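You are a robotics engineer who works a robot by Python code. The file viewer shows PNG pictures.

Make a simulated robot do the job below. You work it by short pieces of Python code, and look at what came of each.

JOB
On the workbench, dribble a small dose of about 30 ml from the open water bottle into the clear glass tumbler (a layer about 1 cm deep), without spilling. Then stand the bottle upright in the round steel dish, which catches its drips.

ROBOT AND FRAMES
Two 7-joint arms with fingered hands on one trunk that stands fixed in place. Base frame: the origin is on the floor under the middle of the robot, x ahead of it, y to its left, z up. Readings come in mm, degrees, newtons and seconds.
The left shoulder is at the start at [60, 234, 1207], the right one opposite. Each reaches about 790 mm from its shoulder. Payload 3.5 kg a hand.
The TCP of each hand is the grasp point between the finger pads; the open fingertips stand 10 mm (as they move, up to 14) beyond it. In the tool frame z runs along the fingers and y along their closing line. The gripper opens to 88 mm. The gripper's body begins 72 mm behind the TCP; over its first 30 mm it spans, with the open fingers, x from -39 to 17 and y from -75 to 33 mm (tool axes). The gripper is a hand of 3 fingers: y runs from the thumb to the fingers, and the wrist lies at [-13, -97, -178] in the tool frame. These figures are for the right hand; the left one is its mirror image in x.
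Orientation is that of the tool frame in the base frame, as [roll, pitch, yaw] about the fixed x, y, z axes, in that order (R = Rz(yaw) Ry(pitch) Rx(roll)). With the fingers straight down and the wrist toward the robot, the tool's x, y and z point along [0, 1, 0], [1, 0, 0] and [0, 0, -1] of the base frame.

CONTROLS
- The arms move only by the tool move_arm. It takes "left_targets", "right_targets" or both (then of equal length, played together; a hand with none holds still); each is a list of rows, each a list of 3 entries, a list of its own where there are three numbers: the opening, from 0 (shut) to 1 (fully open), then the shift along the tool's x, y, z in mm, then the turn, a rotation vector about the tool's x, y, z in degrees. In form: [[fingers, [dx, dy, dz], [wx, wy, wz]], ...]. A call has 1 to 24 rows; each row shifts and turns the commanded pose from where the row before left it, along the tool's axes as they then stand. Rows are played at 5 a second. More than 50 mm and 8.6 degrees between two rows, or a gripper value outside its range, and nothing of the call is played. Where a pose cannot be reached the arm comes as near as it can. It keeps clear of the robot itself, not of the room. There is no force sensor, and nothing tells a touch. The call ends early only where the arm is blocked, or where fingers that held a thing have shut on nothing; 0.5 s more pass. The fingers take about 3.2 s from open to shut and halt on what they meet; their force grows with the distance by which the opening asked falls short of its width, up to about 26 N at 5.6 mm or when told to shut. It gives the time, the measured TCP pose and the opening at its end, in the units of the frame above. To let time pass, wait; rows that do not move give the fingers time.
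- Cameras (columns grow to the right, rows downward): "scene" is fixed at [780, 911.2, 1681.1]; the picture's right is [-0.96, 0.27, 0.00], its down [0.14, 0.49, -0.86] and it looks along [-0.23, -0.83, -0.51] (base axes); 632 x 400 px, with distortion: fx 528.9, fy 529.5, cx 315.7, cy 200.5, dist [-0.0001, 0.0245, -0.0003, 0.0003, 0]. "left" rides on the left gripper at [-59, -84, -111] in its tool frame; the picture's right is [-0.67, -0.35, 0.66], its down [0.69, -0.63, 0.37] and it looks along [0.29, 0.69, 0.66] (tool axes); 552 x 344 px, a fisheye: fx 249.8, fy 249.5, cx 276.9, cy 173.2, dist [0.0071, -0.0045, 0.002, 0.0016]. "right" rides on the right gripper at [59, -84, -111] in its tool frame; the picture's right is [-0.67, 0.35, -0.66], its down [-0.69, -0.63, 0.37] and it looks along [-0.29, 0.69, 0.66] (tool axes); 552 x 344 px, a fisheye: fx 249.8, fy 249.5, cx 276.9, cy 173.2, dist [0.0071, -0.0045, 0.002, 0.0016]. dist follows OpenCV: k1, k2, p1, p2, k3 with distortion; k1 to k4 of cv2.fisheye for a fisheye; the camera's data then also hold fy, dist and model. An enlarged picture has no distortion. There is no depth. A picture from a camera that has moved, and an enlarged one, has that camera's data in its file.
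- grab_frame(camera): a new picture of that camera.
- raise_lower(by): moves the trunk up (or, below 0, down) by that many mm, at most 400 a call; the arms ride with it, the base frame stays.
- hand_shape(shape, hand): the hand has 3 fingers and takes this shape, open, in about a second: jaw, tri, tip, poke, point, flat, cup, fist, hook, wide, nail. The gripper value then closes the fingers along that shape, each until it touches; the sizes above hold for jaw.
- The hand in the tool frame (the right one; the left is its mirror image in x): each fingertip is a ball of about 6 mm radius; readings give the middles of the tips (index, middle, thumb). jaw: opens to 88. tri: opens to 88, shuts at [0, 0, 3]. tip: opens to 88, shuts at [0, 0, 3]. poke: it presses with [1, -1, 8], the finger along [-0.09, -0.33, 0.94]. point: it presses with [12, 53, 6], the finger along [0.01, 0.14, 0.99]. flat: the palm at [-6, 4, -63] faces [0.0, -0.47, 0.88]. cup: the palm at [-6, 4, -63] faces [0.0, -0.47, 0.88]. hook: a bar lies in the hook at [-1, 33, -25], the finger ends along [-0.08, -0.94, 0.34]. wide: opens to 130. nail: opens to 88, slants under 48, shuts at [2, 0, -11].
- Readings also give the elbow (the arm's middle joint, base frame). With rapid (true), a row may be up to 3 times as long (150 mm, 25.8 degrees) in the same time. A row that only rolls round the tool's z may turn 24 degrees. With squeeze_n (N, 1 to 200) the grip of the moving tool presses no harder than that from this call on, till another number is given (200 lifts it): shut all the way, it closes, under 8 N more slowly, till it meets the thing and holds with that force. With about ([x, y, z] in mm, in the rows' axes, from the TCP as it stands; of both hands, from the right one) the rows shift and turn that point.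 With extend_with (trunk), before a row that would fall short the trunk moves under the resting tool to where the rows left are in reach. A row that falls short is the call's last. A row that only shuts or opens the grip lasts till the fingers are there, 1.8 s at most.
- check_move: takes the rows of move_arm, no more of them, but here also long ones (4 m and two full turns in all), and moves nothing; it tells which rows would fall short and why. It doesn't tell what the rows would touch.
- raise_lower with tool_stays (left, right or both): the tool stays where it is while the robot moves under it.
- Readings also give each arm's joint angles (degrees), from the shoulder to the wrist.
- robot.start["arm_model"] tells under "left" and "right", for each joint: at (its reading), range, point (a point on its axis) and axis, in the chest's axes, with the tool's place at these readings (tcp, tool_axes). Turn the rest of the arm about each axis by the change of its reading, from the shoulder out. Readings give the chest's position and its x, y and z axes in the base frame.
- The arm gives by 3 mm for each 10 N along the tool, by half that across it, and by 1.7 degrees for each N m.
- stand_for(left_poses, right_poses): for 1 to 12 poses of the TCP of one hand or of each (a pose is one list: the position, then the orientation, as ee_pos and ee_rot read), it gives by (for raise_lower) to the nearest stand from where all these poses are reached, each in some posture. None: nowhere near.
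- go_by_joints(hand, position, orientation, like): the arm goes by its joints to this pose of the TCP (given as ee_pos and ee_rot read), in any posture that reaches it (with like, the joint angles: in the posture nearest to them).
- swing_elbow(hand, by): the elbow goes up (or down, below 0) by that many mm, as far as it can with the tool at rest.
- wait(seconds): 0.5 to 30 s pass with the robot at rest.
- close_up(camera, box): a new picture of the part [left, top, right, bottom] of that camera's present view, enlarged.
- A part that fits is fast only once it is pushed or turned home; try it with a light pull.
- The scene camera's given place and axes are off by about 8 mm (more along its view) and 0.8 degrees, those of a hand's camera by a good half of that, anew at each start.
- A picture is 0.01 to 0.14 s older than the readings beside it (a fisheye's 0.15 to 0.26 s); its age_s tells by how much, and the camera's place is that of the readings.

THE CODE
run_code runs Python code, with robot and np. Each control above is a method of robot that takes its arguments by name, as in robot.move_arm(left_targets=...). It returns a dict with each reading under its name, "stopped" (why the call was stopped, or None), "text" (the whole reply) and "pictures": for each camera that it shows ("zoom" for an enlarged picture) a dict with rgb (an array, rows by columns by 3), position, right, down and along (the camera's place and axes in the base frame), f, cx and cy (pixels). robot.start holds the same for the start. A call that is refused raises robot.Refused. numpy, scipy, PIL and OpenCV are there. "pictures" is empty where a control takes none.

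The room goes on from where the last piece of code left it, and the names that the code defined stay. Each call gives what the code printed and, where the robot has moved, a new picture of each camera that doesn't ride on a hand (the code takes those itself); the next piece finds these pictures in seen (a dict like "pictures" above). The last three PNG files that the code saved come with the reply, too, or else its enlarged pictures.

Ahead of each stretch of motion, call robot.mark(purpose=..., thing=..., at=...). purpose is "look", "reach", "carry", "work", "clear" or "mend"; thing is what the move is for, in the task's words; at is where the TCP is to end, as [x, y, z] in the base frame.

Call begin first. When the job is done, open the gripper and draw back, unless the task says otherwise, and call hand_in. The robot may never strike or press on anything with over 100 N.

Request:
begin()

```text
The code runs in /workdir/runs/start0.
time_s: 0.0
left_ee_pos: [550.2, 146.6, 1212.6]
left_ee_rot: [-179.9, 0.0, 90.0]
left_opening: 87.5
left_shape: jaw
left_fingertips: [[-4.8, 48.7, 2.2], [9.5, 50.4, 2.9], [0.2, -50.8, 1.3]]
left_joint angles: [95.3, 55.6, -51.2, 95.6, 109.3, -116.5, 95.7]
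left_elbow: [313.9, 383.9, 1273.0]
right_ee_pos: [286.0, -190.0, 1314.1]
right_ee_rot: [-179.9, -0.1, 90.1]
right_opening: 87.6
right_shape: jaw
right_fingertips: [[5.6, 48.6, 2.3], [-9.7, 50.2, 3.0], [0.3, -50.6, 0.7]]
right_joint angles: [124.0, 85.0, -48.6, 128.7, -115.3, 134.0, -151.7]
right_elbow: [174.2, -463.7, 1375.3]
trunk travel left (down, up): [-267.0, 188.0]
chest position: [1.8, -0.2, 1190.3]
chest axes: [[0.9953, -0.0002, -0.097], [0.0002, 1.0, 0.0003], [0.097, -0.0003, 0.9953]]
at 0 s; pictures: scene
```

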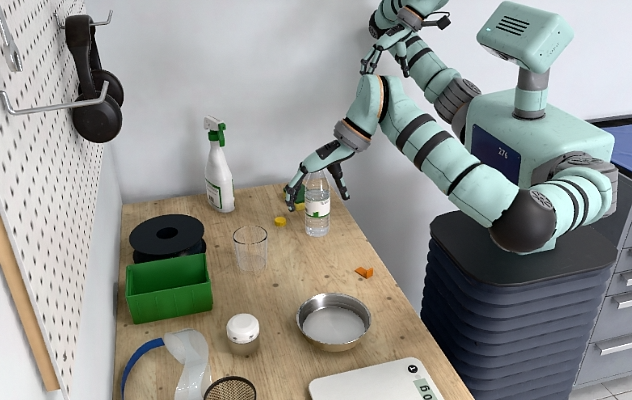

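```python
import json
from PIL import Image
s=robot.start
print(s.keys())
print(s['text'])
print(s['arm_model'])
for k,v in s['pictures'].items():
    print(k,{a:b for a,b in v.items() if a!='rgb'})
L=robot.grab_frame(camera='left');R=robot.grab_frame(camera='right')
for n,r in (('left',L),('right',R)):
    p=r['pictures'][n]; print({a:b for a,b in p.items() if a!='rgb'})
    Image.fromarray(p['rgb']).resize((1104,688),Image.LANCZOS).save(n+'.png')
z=robot.close_up(camera='scene',box=[200,140,400,280])
p=z['pictures']['zoom'];print({a:b for a,b in p.items() if a!='rgb'},p['rgb'].shape)
Image.fromarray(p['rgb']).save('z.png')
```

```text
dict_keys(['stopped', 'text', 'time_s', 'left_ee_pos', 'left_ee_rot', 'left_opening', 'left_shape', 'left_fingertips', 'left_joint angles', 'left_elbow', 'right_ee_pos', 'right_ee_rot', 'right_opening', 'right_shape', 'right_fingertips', 'right_joint angles', 'right_elbow', 'trunk travel left (down, up)', 'chest position', 'chest axes', 'pictures', 'arm_model'])
time_s: 0.0
left_ee_pos: [550.2, 146.6, 1212.6]
left_ee_rot: [-179.9, 0.0, 90.0]
left_opening: 87.5
left_shape: jaw
left_fingertips: [[-4.8, 48.7, 2.2], [9.5, 50.4, 2.9], [0.2, -50.8, 1.3]]
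left_joint angles: [95.3, 55.6, -51.2, 95.6, 109.3, -116.5, 95.7]
left_elbow: [313.9, 383.9, 1273.0]
right_ee_pos: [286.0, -190.0, 1314.1]
right_ee_rot: [-179.9, -0.1, 90.1]
right_opening: 87.6
right_shape: jaw
right_fingertips: [[5.6, 48.6, 2.3], [-9.7, 50.2, 3.0], [0.3, -50.6, 0.7]]
right_joint angles: [124.0, 85.0, -48.6, 128.7, -115.3, 134.0, -151.7]
right_elbow: [174.2, -463.7, 1375.3]
trunk travel left (down, up): [-267.0, 188.0]
chest position: [1.8, -0.2, 1190.3]
chest axes: [[0.9953, -0.0002, -0.097], [0.0002, 1.0, 0.0003], [0.097, -0.0003, 0.9953]]
{'left': {'at': [95.28, 55.61, -51.19, 95.57, 109.34, -116.47, 95.67], 'range': [[-66.0, 170.0], [-23.0, 147.0], [-147.0, 147.0], [2.0, 144.0], [-164.0, 164.0], [-164.0, 164.0], [-172.0, 172.0]], 'point': [[36.9, 173.3, 0.9], [56.7, 234.3, 21.7], [127.1, 286.0, 44.7], [303.6, 384.2, 111.6], [358.9, 322.3, 159.8], [426.1, 160.4, 243.9], [463.3, 160.4, 203.5]], 'axis': [[0.0007, -0.9554, -0.2953], [-0.0944, -0.294, 0.9511], [-0.7795, -0.5725, -0.2543], [0.4617, -0.2506, -0.8509], [-0.3457, 0.8326, -0.4328], [-0.9728, 0.0847, -0.2157], [-0.6773, 0.0002, 0.7357]], 'slides': [False, False, False, False, False, False, False], 'tcp': [539.9, 147.7, 76.5], 'tool_axes': [[-0.0006, 1.0, -0.0008], [0.9952, 0.0007, 0.0981], [0.0981, -0.0008, -0.9952]]}, 'right': {'at': [124.0, 84.97, -48.6, 128.71, -115.33, 133.97, -151.66], 'range': [[-66.0, 170.0], [-23.0, 147.0], [-147.0, 147.0], [2.0, 144.0], [-164.0, 164.0], [-164.0, 164.0], [-172.0, 172.0]], 'point': [[36.9, -172.7, 1.0], [53.3, -230.9, 30.8], [81.5, -305.1, 73.8], [153.2, -462.5, 197.7], [160.7, -385.0, 253.7], [153.6, -202.0, 318.8], [190.8, -201.9, 278.3]], 'axis': [[-0.0008, -0.9553, 0.2958], [0.5611, -0.2452, -0.7906], [0.3123, -0.8218, 0.4766], [-0.9278, -0.1562, 0.3387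], [-0.0362, 0.9415, 0.335], [0.0352, 0.7624, -0.6461], [0.6766, 0.0008, -0.7364]], 'slides': [False, False, False, False, False, False, False], 'tcp': [267.3, -189.1, 151.3], 'tool_axes': [[-0.0007, 1.0, 0.0005], [0.9953, 0.0006, 0.0972], [0.0972, 0.0005, -0.9953]]}}
scene {'position': array([ 780. ,  911.2, 1681.1]), 'right': array([-0.9627,  0.2707,  0.    ]), 'down': array([ 0.1387,  0.4933, -0.8587]), 'along': array([-0.2325, -0.8267, -0.5124]), 'f': 528.9, 'cx': 315.7, 'cy': 200.5, 'fy': 529.5, 'dist': array([-0.0001,  0.0245, -0.0003,  0.0003,  0.    ]), 'model': 'radial', 'age_s': 0.1}
right {'position': array([ 202.6, -131.8, 1424.3]), 'right': array([ 0.3516, -0.6711,  0.6526]), 'down': array([-0.6299, -0.6853, -0.3655]), 'along': array([ 0.6926, -0.2826, -0.6636]), 'f': 249.8, 'cx': 276.9, 'cy': 173.2, 'fy': 249.5, 'dist': array([ 0.0071, -0.0045,  0.002 ,  0.0016]), 'model': 'fisheye', 'age_s': 0.187}
left {'position': array([ 465.4,   88. , 1324.1]), 'right': array([-0.3495, -0.6697, -0.6552]), 'down': array([-0.6305,  0.6854, -0.3642]), 'along': array([ 0.693 ,  0.2859, -0.6618]), 'f': 249.8, 'cx': 276.9, 'cy': 173.2, 'fy': 249.5, 'dist': array([ 0.0071, -0.0045,  0.002 ,  0.0016]), 'model': 'fisheye', 'age_s': 0.2}
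{'position': array([ 465.4,   88. , 1324.1]), 'right': array([-0.3495, -0.6697, -0.6552]), 'down': array([-0.6305,  0.6854, -0.3642]), 'along': array([ 0.693 ,  0.2859, -0.6618]), 'f': 249.8, 'cx': 276.9, 'cy': 173.2, 'fy': 249.5, 'dist': array([ 0.0071, -0.0045,  0.002 ,  0.0016]), 'model': 'fisheye', 'age_s': 0.2}
{'position': array([ 202.6, -131.8, 1424.3]), 'right': array([ 0.3516, -0.6711,  0.6526]), 'down': array([-0.6299, -0.6853, -0.3655]), 'along': array([ 0.6926, -0.2826, -0.6636]), 'f': 249.8, 'cx': 276.9, 'cy': 173.2, 'fy': 249.5, 'dist': array([ 0.0071, -0.0045,  0.002 ,  0.0016]), 'model': 'fisheye', 'age_s': 0.187}
{'position': array([ 780. ,  911.2, 1681.1]), 'right': array([-0.9627,  0.2707,  0.    ]), 'down': array([ 0.1387,  0.4933, -0.8587]), 'along': array([-0.2325, -0.8267, -0.5124]), 'f': 1496.3, 'cx': 360.4, 'cy': 171.0, 'age_s': 0.1} (396, 632, 3)
at 0 s; pictures: left.png, right.png, z.png
```

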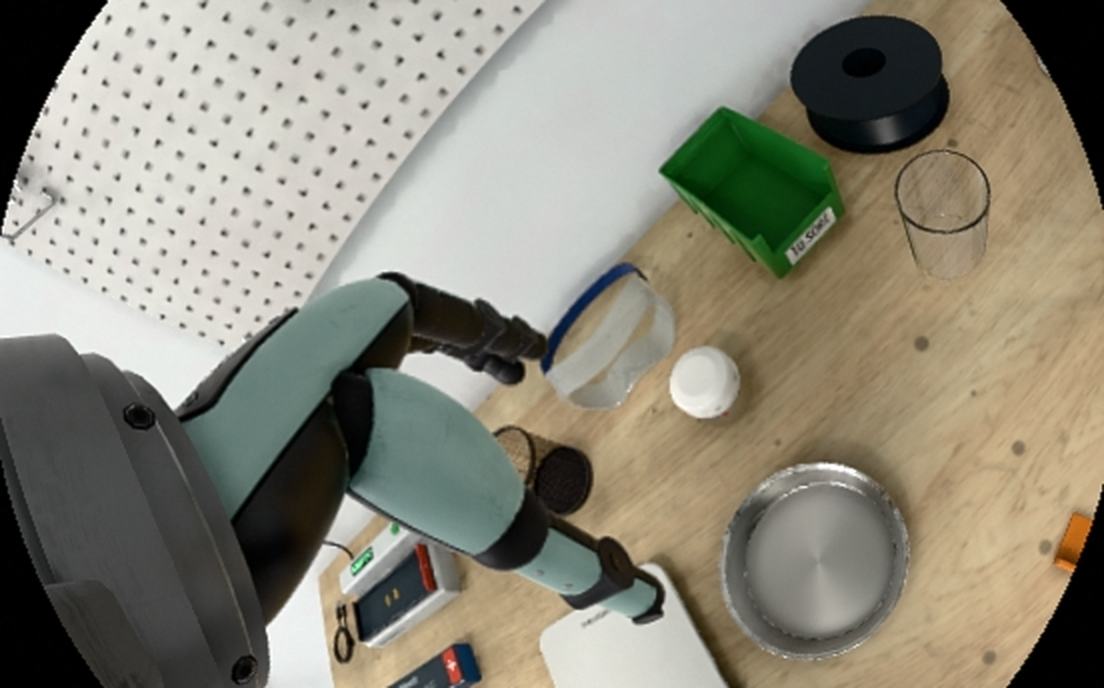

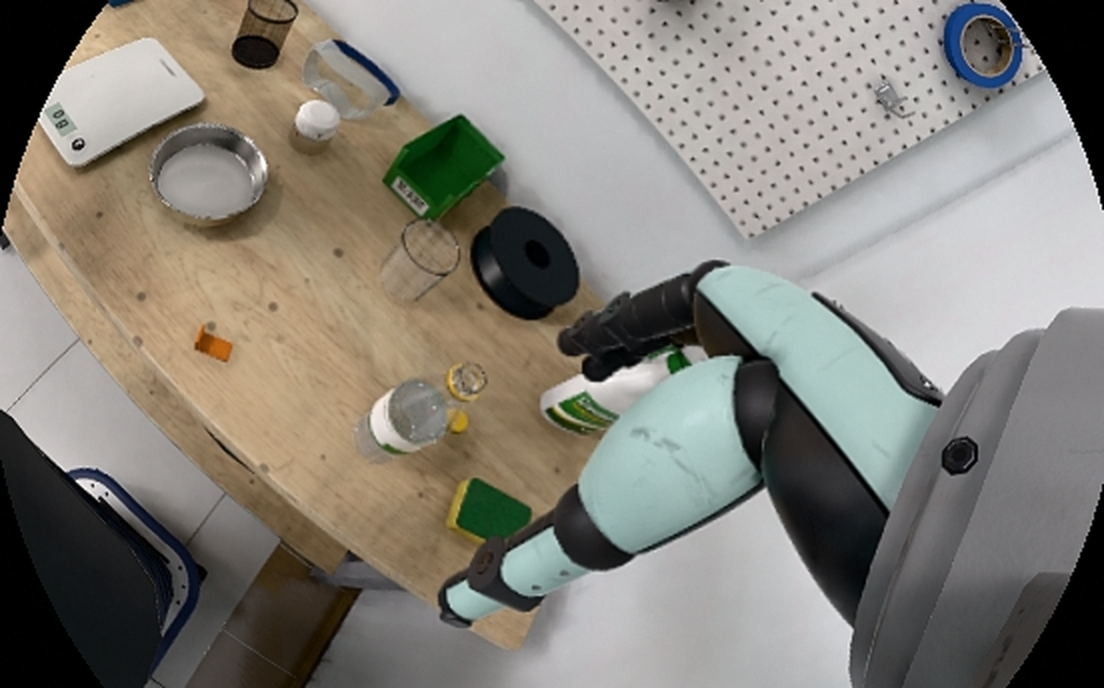

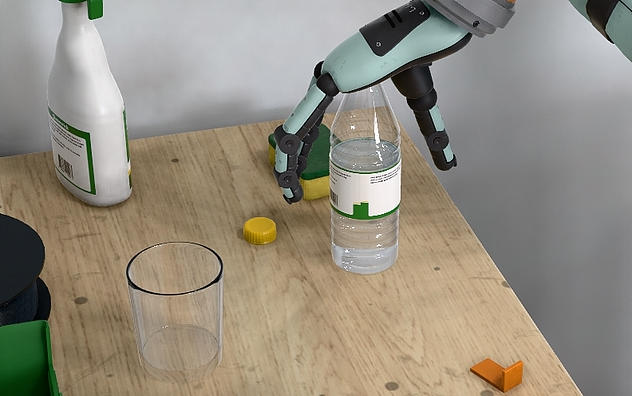

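```python
import cv2
from scipy.spatial.transform import Rotation as Rot
from scipy.optimize import least_squares
def ray(p,u,v):
    fx=p['f'];fy=p.get('fy',fx)
    K=np.array([[fx,0,p['cx']],[0,fy,p['cy']],[0,0,1.]])
    pt=np.array([[[u,v]]],float)
    if p.get('model')=='fisheye':
        x=(u-p['cx'])/fx;y=(v-p['cy'])/fy;td=np.hypot(x,y);k=p['dist'];t=td
        for _ in range(20): t=td/(1+k[0]*t**2+k[1]*t**4+k[2]*t**6+k[3]*t**8)
        d=np.array([x/td*np.sin(t),y/td*np.sin(t),np.cos(t)])
    elif 'dist' in p:
        q=cv2.undistortPoints(pt,K,np.array(p['dist']))[0,0];d=np.array([q[0],q[1],1])
    else: d=np.array([(u-p['cx'])/fx,(v-p['cy'])/fy,1])
    w=d[0]*np.array(p['right'])+d[1]*np.array(p['down'])+d[2]*np.array(p['along'])
    return np.array(p['position'],float),w/np.linalg.norm(w)
def proj(p,P):
    P=np.atleast_2d(P)-np.array(p['position'])
    c=np.stack([P@np.array(p['right']),P@np.array(p['down']),P@np.array(p['along'])],1)
    fx=p['f'];fy=p.get('fy',fx)
    if p.get('model')=='fisheye':
        r=np.hypot(c[:,0],c[:,1]);t=np.arctan2(r,c[:,2]);k=p['dist']
        td=t*(1+k[0]*t**2+k[1]*t**4+k[2]*t**6+k[3]*t**8)
        return np.stack([p['cx']+fx*td*c[:,0]/r,p['cy']+fy*td*c[:,1]/r],1)
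    x=c[:,0]/c[:,2];y=c[:,1]/c[:,2]
    if 'dist' in p:
        k1,k2,p1,p2,k3=p['dist'];r2=x*x+y*y;g=1+k1*r2+k2*r2**2+k3*r2**3
        x,y=x*g+2*p1*x*y+p2*(r2+2*x*x),y*g+p1*(r2+2*y*y)+2*p2*x*y
    return np.stack([p['cx']+fx*x,p['cy']+fy*y],1)
def tri(rs):
    A=np.zeros((3,3));b=np.zeros(3)
    for o,d in rs:
        M=np.eye(3)-np.outer(d,d);A+=M;b+=M@o
    P=np.linalg.solve(A,b)
    return P,[np.linalg.norm(np.cross(P-o,d)) for o,d in rs]
def onz(r,z):
    o,d=r;return o+d*(z-o[2])/d[2]
def zoom(cam,box,name=None,scale=1):
    p=robot.close_up(camera=cam,box=[int(b) for b in box])['pictures']['zoom']
    if name:
        im=Image.fromarray(p['rgb'])
        if scale!=1: im=im.resize((int(im.width*scale),int(im.height*scale)),Image.LANCZOS)
        im.save(name+'.png')
    return p
S0=s['pictures']['scene'];L0=L['pictures']['left'];R0=R['pictures']['right']
zsb=zoom('scene',[255,160,381,240],'zsb',2)
zrb=zoom('right',[165,172,275,241],'zrb',2)
print(zsb['rgb'].shape,zrb['rgb'].shape,{a:b for a,b in zrb.items() if a!='rgb'})
```

```text
(396, 632, 3) (552, 552, 3) {'position': array([ 202.6, -131.8, 1424.3]), 'right': array([ 0.3516, -0.6711,  0.6526]), 'down': array([-0.6299, -0.6853, -0.3655]), 'along': array([ 0.6926, -0.2826, -0.6636]), 'f': 1137.9, 'cx': 560.7, 'cy': 108.6, 'age_s': 0.187}
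at 0 s; pictures: zsb.png, zrb.png
```

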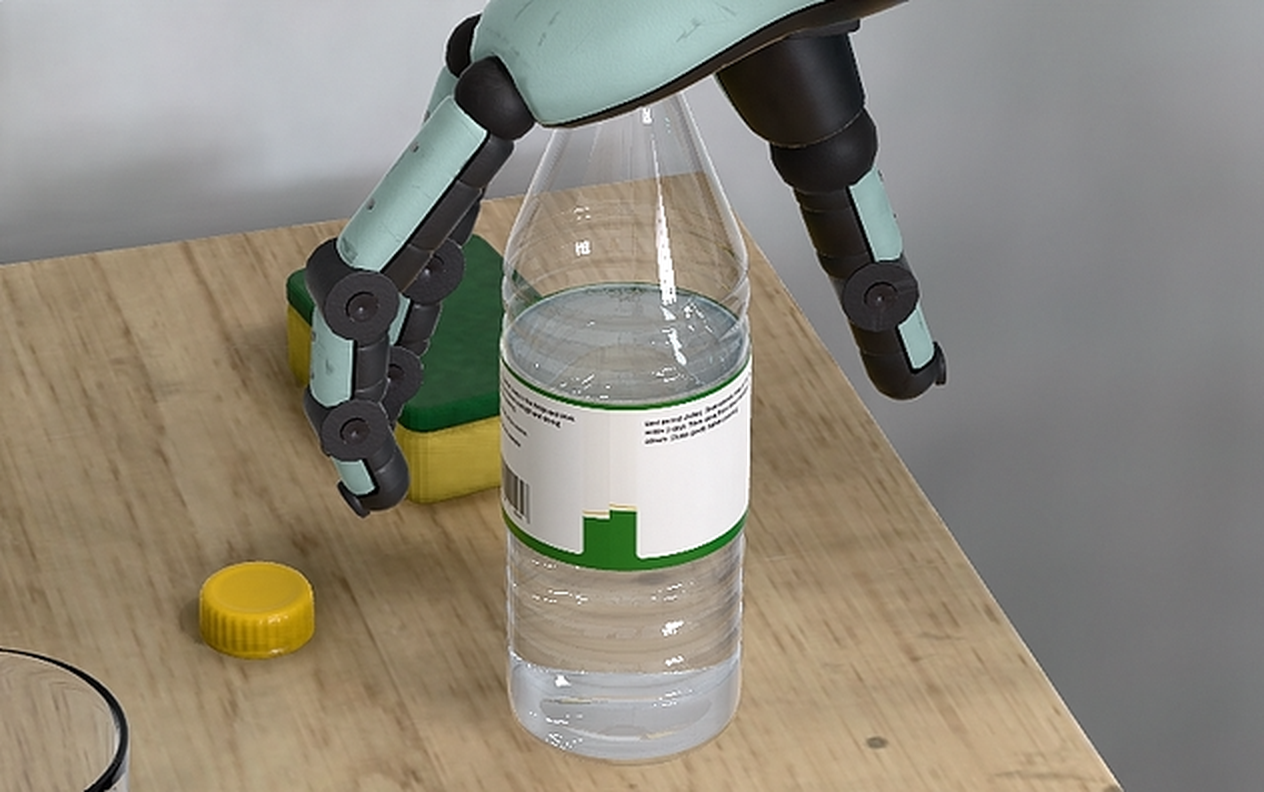

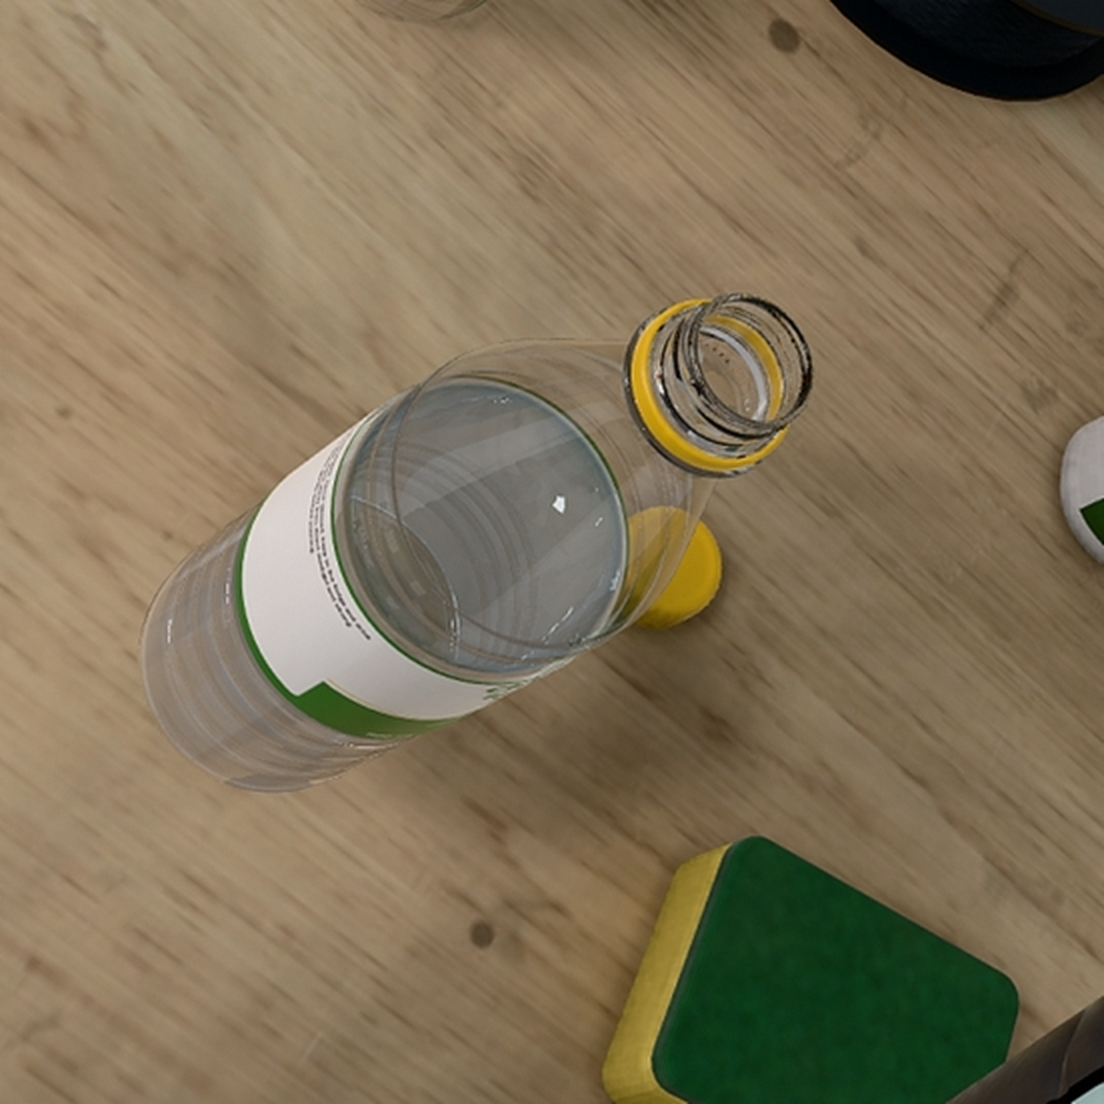

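```python
zsg=zoom('scene',[200,215,305,281],'zsg',2)
zrg=zoom('right',[165,100,257,157],'zrg',2)
zlg=zoom('left',[412,68,532,143],'zlg',2)
```

```text
at 0 s; pictures: zsg.png, zrg.png, zlg.png
```

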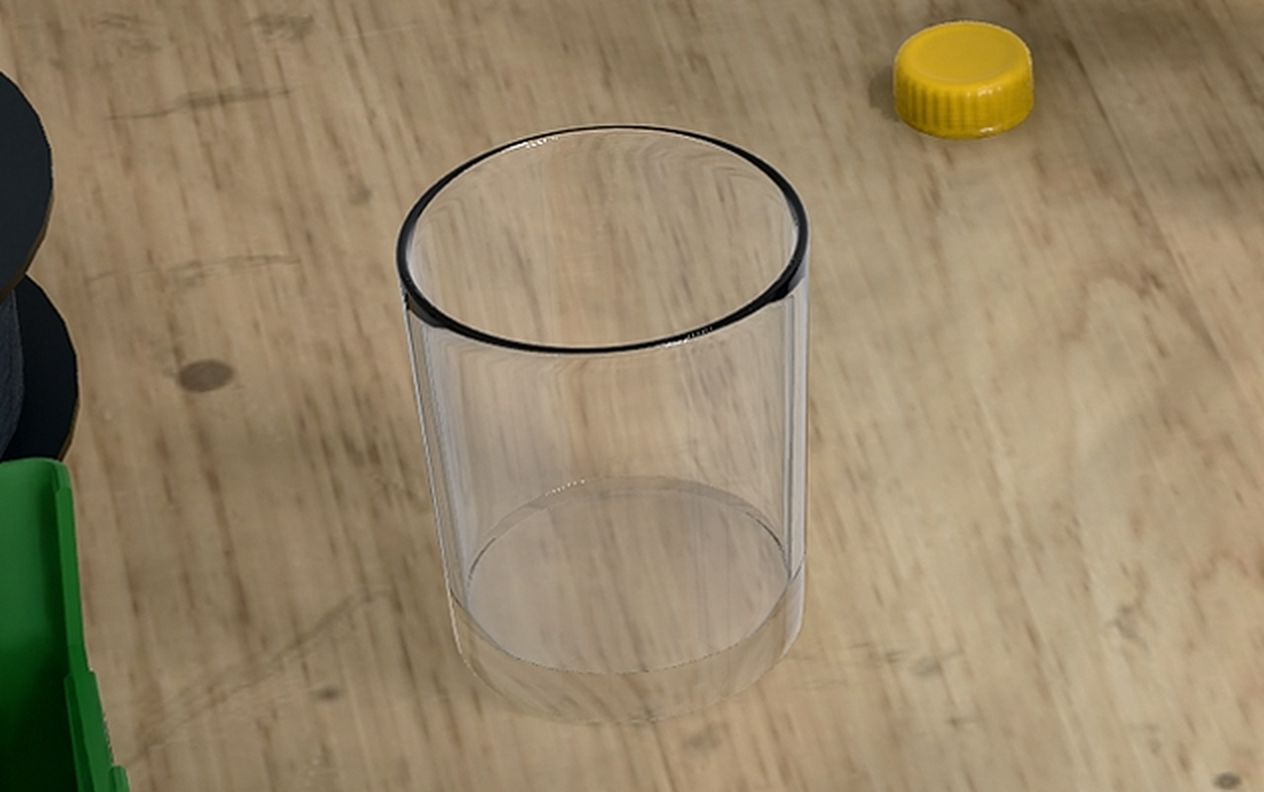

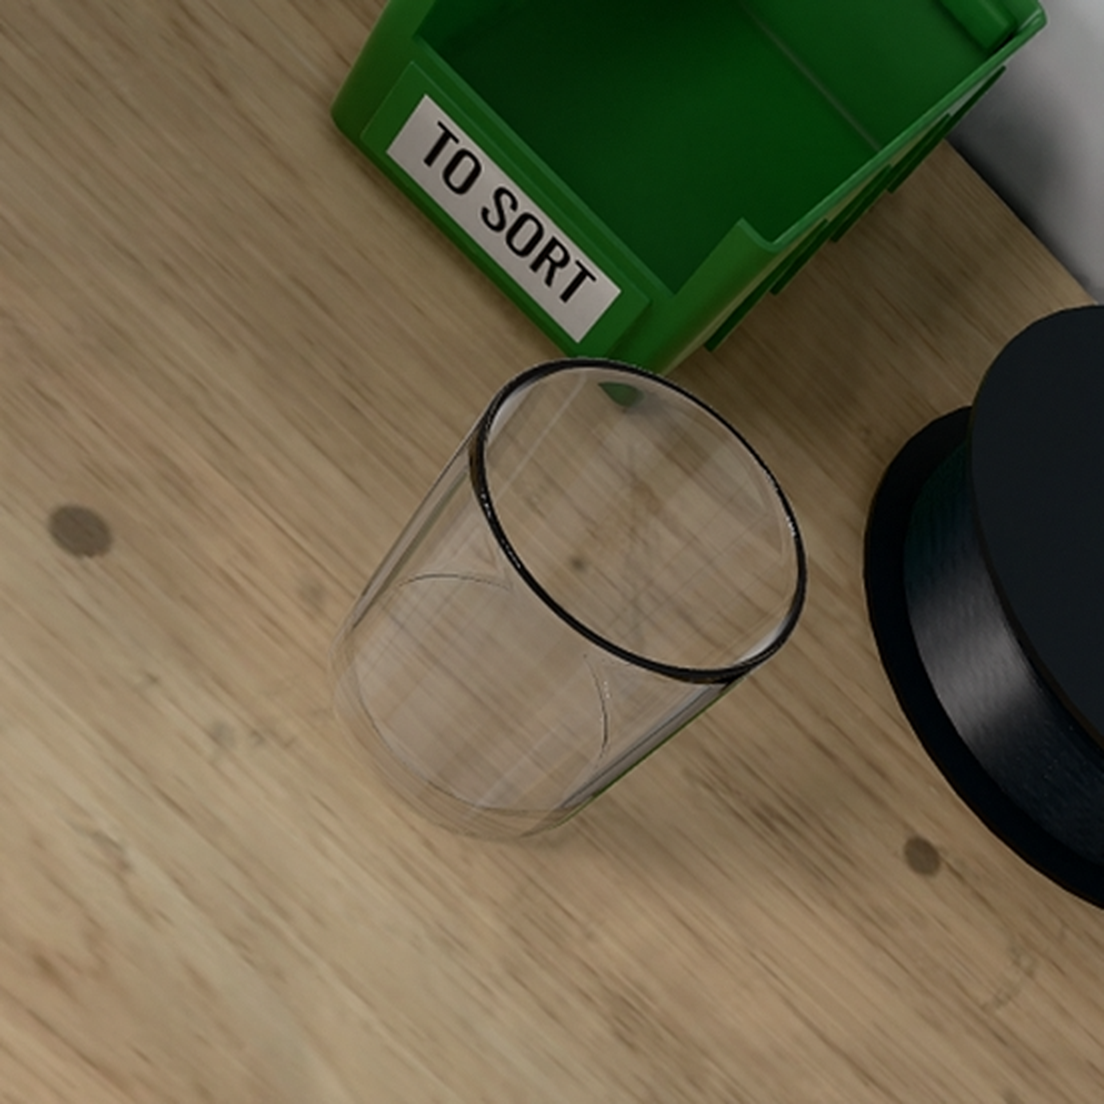

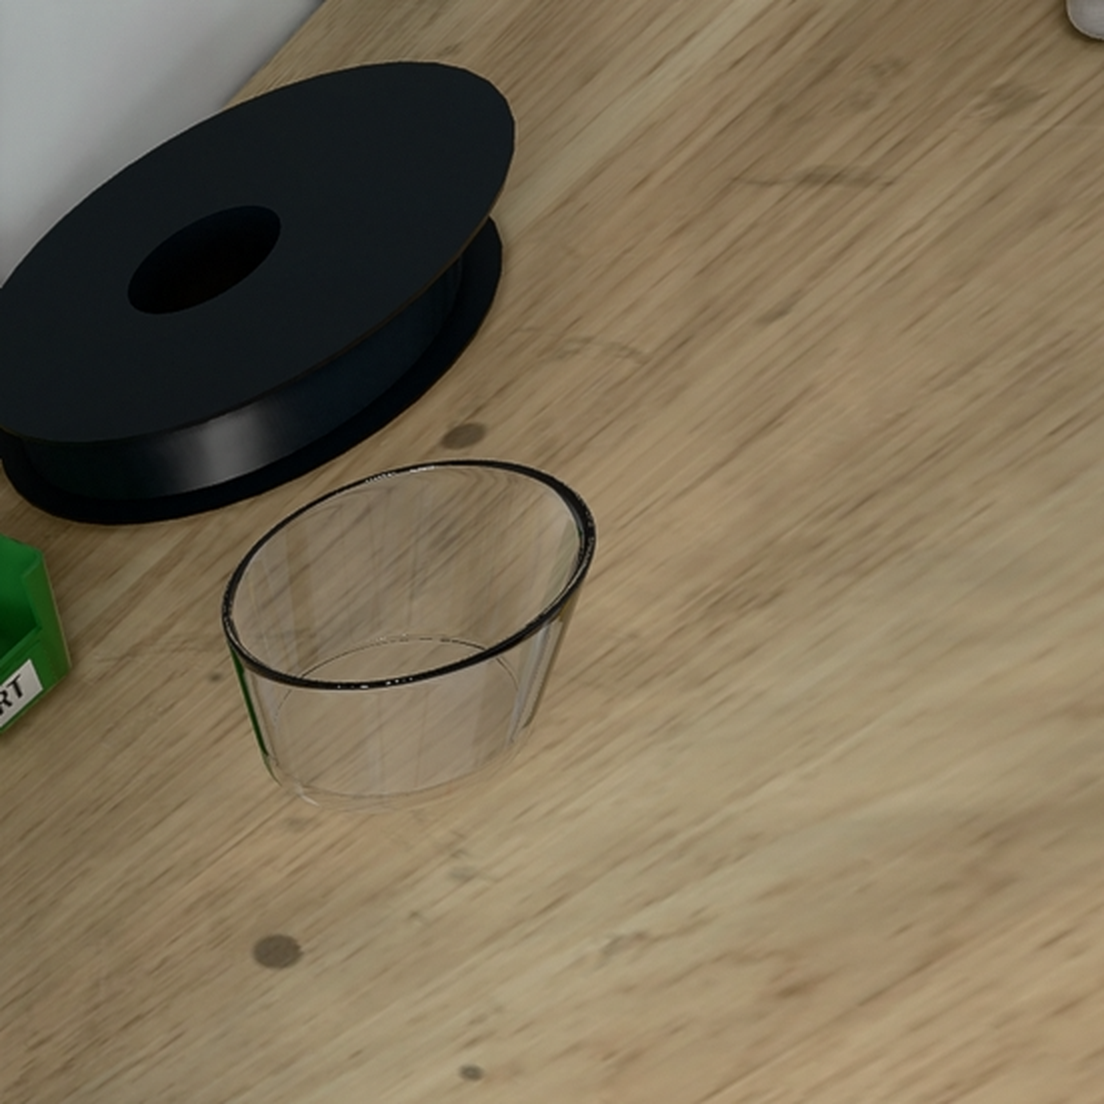

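```python
def r2(p,u,v): return ray(p,(u+.5)/2-.5,(v+.5)/2-.5)
print('A',tri([r2(zsg,205,376),r2(zrg,922,856),r2(zlg,463,436)]))
print('B',tri([r2(zsg,327,693),r2(zrg,578,564),r2(zlg,214,678)]))
print('C',tri([r2(zrg,79,531),r2(zlg,277,951)]))
print('D',tri([r2(zsg,1227,781),r2(zlg,470,1073),r2(zrb,64,412)]))
print('E',tri([r2(zsb,877,743),r2(zrb,482,935)]))
zsd=zoom('scene',[270,260,420,360],'zsd',2)
zrd=zoom('right',[55,55,175,175],'zrd',2)
zld=zoom('left',[355,170,530,340],'zld',2)
```

```text
A (array([ 721.07705808, -230.17607714,  876.33716315]), [np.float64(3.944228253111055), np.float64(2.4579426290391684), np.float64(3.6016418291059065)])
B (array([ 709.68341334, -109.1574618 ,  877.39240722]), [np.float64(5.928133018344686), np.float64(2.7532829941937242), np.float64(3.209811619778411)])
C (array([602.7172577 , -28.0230064 , 878.30298227]), [np.float64(1.0907642964321544), np.float64(1.0907642964322068)])
D (array([ 529.01211254, -109.88264813,  787.31324931]), [np.float64(24.339673552629268), np.float64(61.2400614631923), np.float64(45.76835083382115)])
E (array([ 400.83407762, -285.37530613,  848.55785796]), [np.float64(44.10164503613287), np.float64(44.1016450361328)])
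at 0 s; pictures: zsd.png, zrd.png, zld.png
```

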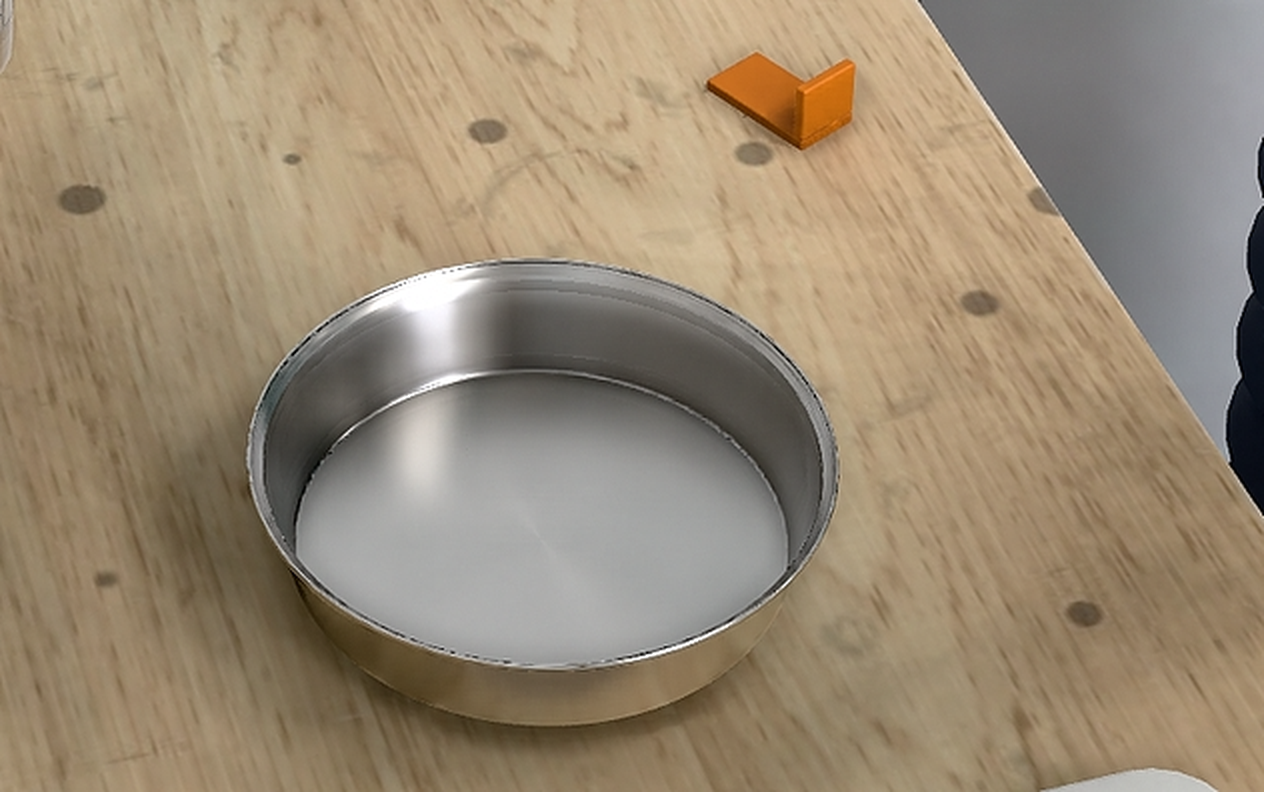

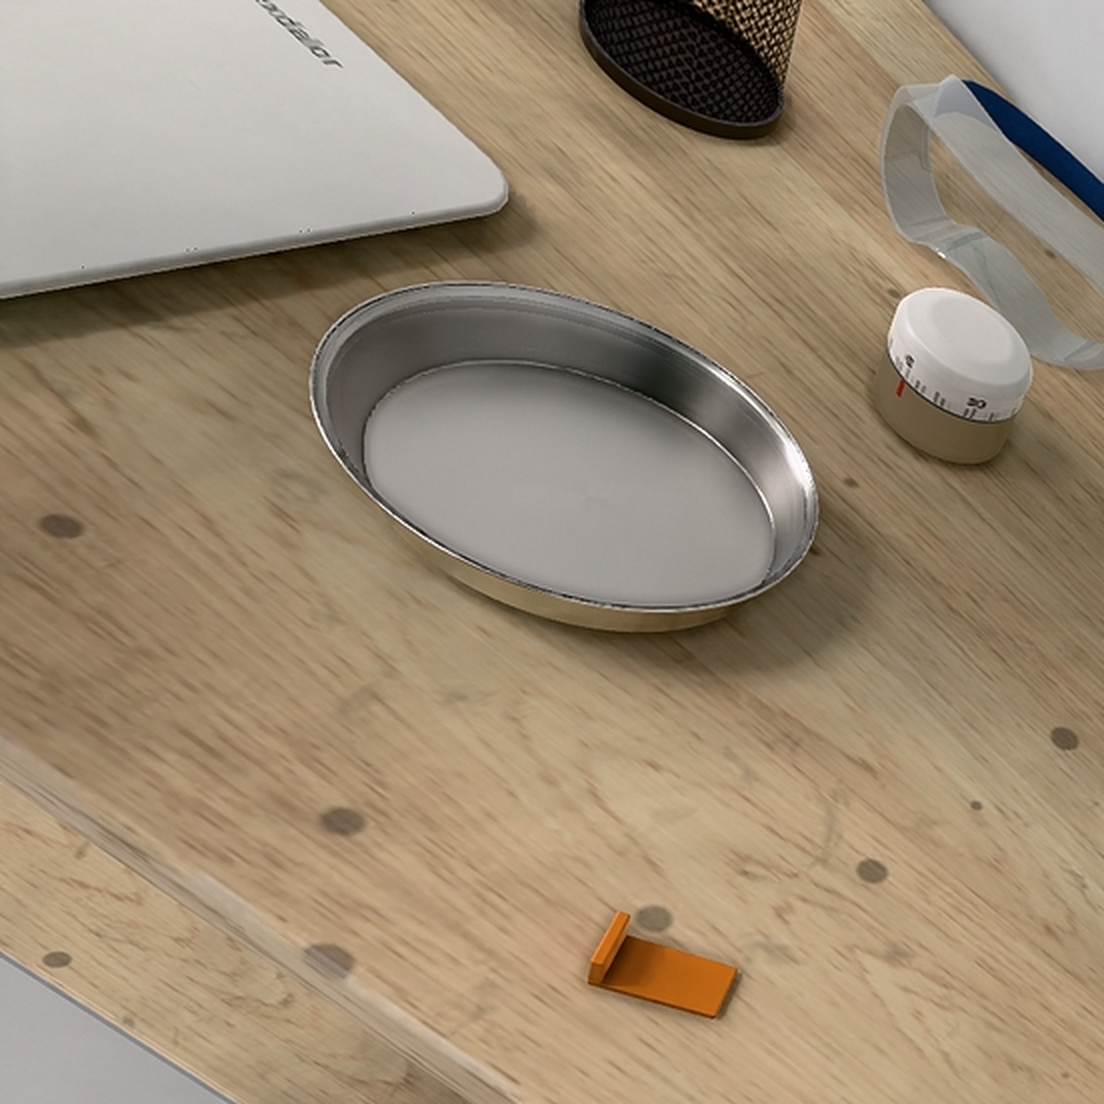

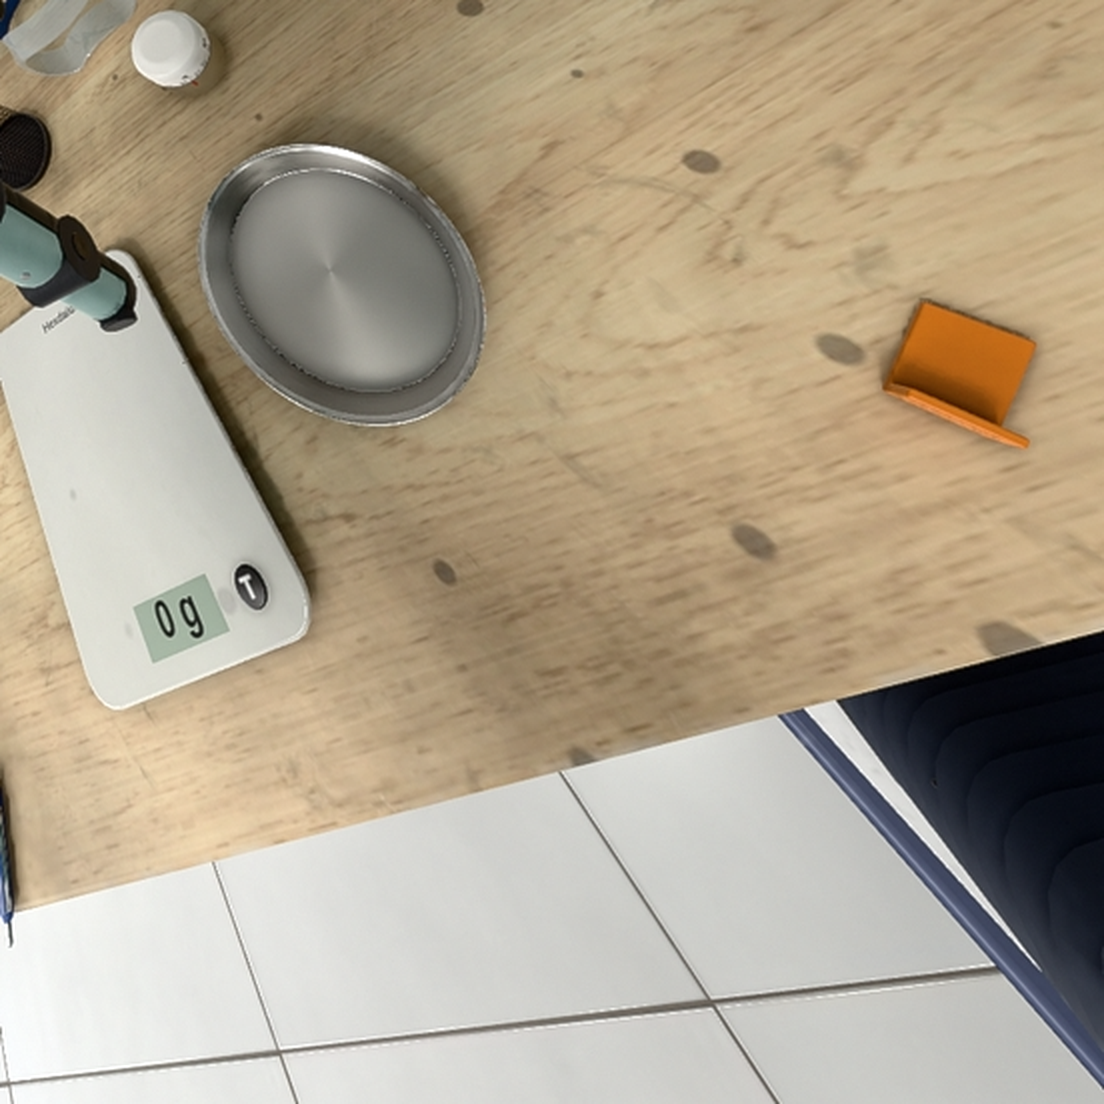

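```python
def h(u,v): return ((u+.5)/2-.5,(v+.5)/2-.5)
for p in (zsb,zsg,zsd,S0): p['cam']='scene'
for p in (zrb,zrg,zrd,R0): p['cam']='right'
for p in (zlg,zld,L0): p['cam']='left'
knots={'A':[(zsg,205,376),(zrg,922,856),(zlg,463,436),(zrb,784,35)],
'B':[(zsg,327,693),(zlg,214,678)],
'C':[(zsd,82,199),(zrd,1064,738),(zld,470,6),(zrg,79,531),(zlg,277,951)],
'D':[(zsd,292,159),(zrd,976,805),(zld,577,73),(zlg,470,1073),(zsg,1227,781)],
'F':[(zsd,487,131),(zrd,872,871),(zld,701,161)],
'G':[(zsd,754,153),(zrd,653,917),(zld,841,349)],
'H':[(zsd,980,302),(zrd,342,821),(zld,753,541)],
'I':[(zsd,1084,613),(zrd,60,526),(zld,444,572)],
'J':[(zsd,106,579),(zrd,850,482),(zld,259,117)]}
CORR={c:np.zeros(6) for c in('scene','right','left')}
def cor(p,C=None):
    c=(C or CORR)[p['cam']]
    M=np.stack([p['right'],p['down'],p['along']],1)
    M2=M@Rot.from_rotvec(np.radians(c[3:])).as_matrix()
    q=dict(p);q['position']=np.array(p['position'])+M@c[:3];q['right'],q['down'],q['along']=M2.T
    return q
names=list(knots)
def unpack(x): return {'scene':x[0:6],'right':x[6:12],'left':x[12:18]},x[18],x[19:].reshape(-1,2)
def res(x):
    C,zt,P=unpack(x);r=[]
    for n,pp in zip(names,P):
        for p,u,v in knots[n]:
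            r+=list((proj(cor(p,C),[*pp,zt])[0]-h(u,v))/0.7)
    r+=list(C['scene']/[5,5,8,.5,.5,.5])+list(C['right']/[3,3,4,.3,.3,.3])+list(C['left']/[3,3,4,.3,.3,.3])
    return np.array(r)
x0=np.r_[np.zeros(18),877,np.concatenate([onz(r2(*knots[n][0]),877)[:2] for n in names])]
sol=least_squares(res,x0);CORR,zt,P=unpack(sol.x)
np.set_printoptions(precision=2,suppress=True,linewidth=160)
print(CORR,zt,sol.cost);print(dict(zip(names,P)));print(sol.fun)
cov=np.linalg.inv(sol.jac.T@sol.jac);print(np.sqrt(np.diag(cov)))
```

```text
{'scene': array([ 5.02,  6.38, -1.17,  0.69,  0.48,  0.32]), 'right': array([ 0.72, -2.27, -1.6 ,  0.26, -0.03,  0.51]), 'left': array([ 1.96, -2.31, -1.16,  0.08, -0.09, -0.17])} 896.8219809584418 10.071408897088014
{'A': array([ 708.04, -220.33]), 'B': array([ 698.45, -103.32]), 'C': array([597.72, -26.37]), 'D': array([534.46, -27.05]), 'F': array([475.34, -23.84]), 'G': array([402.8,   8.4]), 'H': array([365.42,  88.93]), 'I': array([387.36, 208.03]), 'J': array([625.04, 125.8 ])}
[-0.23 -0.75 -0.19 -0.02 -0.08  0.43 -0.16 -0.02  0.22  0.79  0.28 -1.06  0.1   0.11  0.14  0.06  0.18  0.41  0.25 -0.3   0.17  0.09 -0.1   0.06 -0.25 -0.29
 -0.33  0.3   0.15 -0.36  0.13 -0.26 -0.11 -0.49 -0.21 -0.11 -0.17  0.14  0.13 -0.2  -0.1   1.19 -0.79  0.06 -0.4   0.34 -0.19  0.06  0.24  0.01 -0.2   0.26
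  0.2  -0.4   0.56  0.42  0.44  0.2   0.56 -0.1  -0.21 -0.36  1.    1.28 -0.15  1.39  0.96  0.64  0.24 -0.76 -0.4   0.87 -0.09  1.71  0.65 -0.77 -0.29  0.26
 -0.29 -0.57]
[3.76 3.52 6.87 0.14 0.18 0.13 2.37 2.63 2.72 0.2  0.15 0.17 2.38 2.23 2.77 0.18 0.25 0.18 4.3  3.76 3.39 3.58 2.9  3.09 2.57 2.87 2.53 2.74 2.5  2.63 2.42
 2.59 2.39 2.57 2.63 3.08 2.57]
at 0 s; pictures: none, as the robot has not moved
```

```python
import itertools
for n in names:
    obs={}
    for p,u,v in knots[n]: obs[p['cam']]=r2(p,u,v)
    print(n,[(a[0]+b[0],tri([obs[a],obs[b]])[0].round(0),round(tri([obs[a],obs[b]])[1][0],1)) for a,b in itertools.combinations(sorted(obs),2)])
def pose(r,hand):
    return np.array(r[hand+'_ee_pos'],float),Rot.from_euler('xyz',r[hand+'_ee_rot'],degrees=True).as_matrix()
def tips(r,hand):
    t,M=pose(r,hand);return np.array(r[hand+'_fingertips'])@M.T+t
def draw(p,pts=(),lines=(),name='d',scale=2,useC=True):
    im=cv2.resize(p['rgb'],None,fx=scale,fy=scale,interpolation=cv2.INTER_CUBIC).copy()
    q=cor(p) if useC else p
    for P in pts:
        for u,v in proj(q,P): cv2.circle(im,(int((u+.5)*scale),int((v+.5)*scale)),3,(255,0,0),-1)
    for P in lines:
        uv=((proj(q,P)+.5)*scale-.5)
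        cv2.polylines(im,[(uv*16).round().astype(np.int32)],False,(255,0,255),1,cv2.LINE_AA,4)
    Image.fromarray(im).save(name+'.png')
draw(zsb,[tips(s,'left')],name='d1')
zrf=zoom('right',[200,150,370,320]);zrf['cam']='right'
zlf=zoom('left',[190,150,360,320]);zlf['cam']='left'
draw(zrf,[tips(s,'right')],name='d2');draw(zlf,[tips(s,'left')],name='d3')
```

```text
A [('lr', array([ 714., -226.,  883.]), np.float64(0.4)), ('ls', array([ 723., -237.,  871.]), np.float64(2.8)), ('rs', array([ 723., -229.,  877.]), np.float64(2.6))]
B [('ls', array([ 711., -110.,  878.]), np.float64(4.6))]
C [('lr', array([603., -28., 878.]), np.float64(1.1)), ('ls', array([607., -30., 881.]), np.float64(6.0)), ('rs', array([608., -31., 880.]), np.float64(5.0))]
D [('lr', array([537., -29., 880.]), np.float64(1.8)), ('ls', array([542., -30., 882.]), np.float64(7.0)), ('rs', array([543., -32., 880.]), np.float64(5.2))]
F [('lr', array([476., -26., 881.]), np.float64(2.1)), ('ls', array([481., -27., 883.]), np.float64(7.7)), ('rs', array([483., -29., 880.]), np.float64(5.6))]
G [('lr', array([401.,   8., 884.]), np.float64(2.6)), ('ls', array([408.,   8., 888.]), np.float64(8.6)), ('rs', array([409.,   3., 882.]), np.float64(6.2))]
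H [('lr', array([363.,  91., 882.]), np.float64(3.4)), ('ls', array([372.,  91., 893.]), np.float64(8.3)), ('rs', array([370.,  84., 883.]), np.float64(6.5))]
I [('lr', array([385., 214., 878.]), np.float64(3.9)), ('ls', array([394., 210., 895.]), np.float64(7.4)), ('rs', array([391., 204., 884.]), np.float64(6.3))]
J [('lr', array([634., 131., 872.]), np.float64(1.6)), ('ls', array([633., 128., 887.]), np.float64(6.4)), ('rs', array([633., 123., 882.]), np.float64(5.7))]
at 0 s; pictures: d1.png, d2.png, d3.png
```

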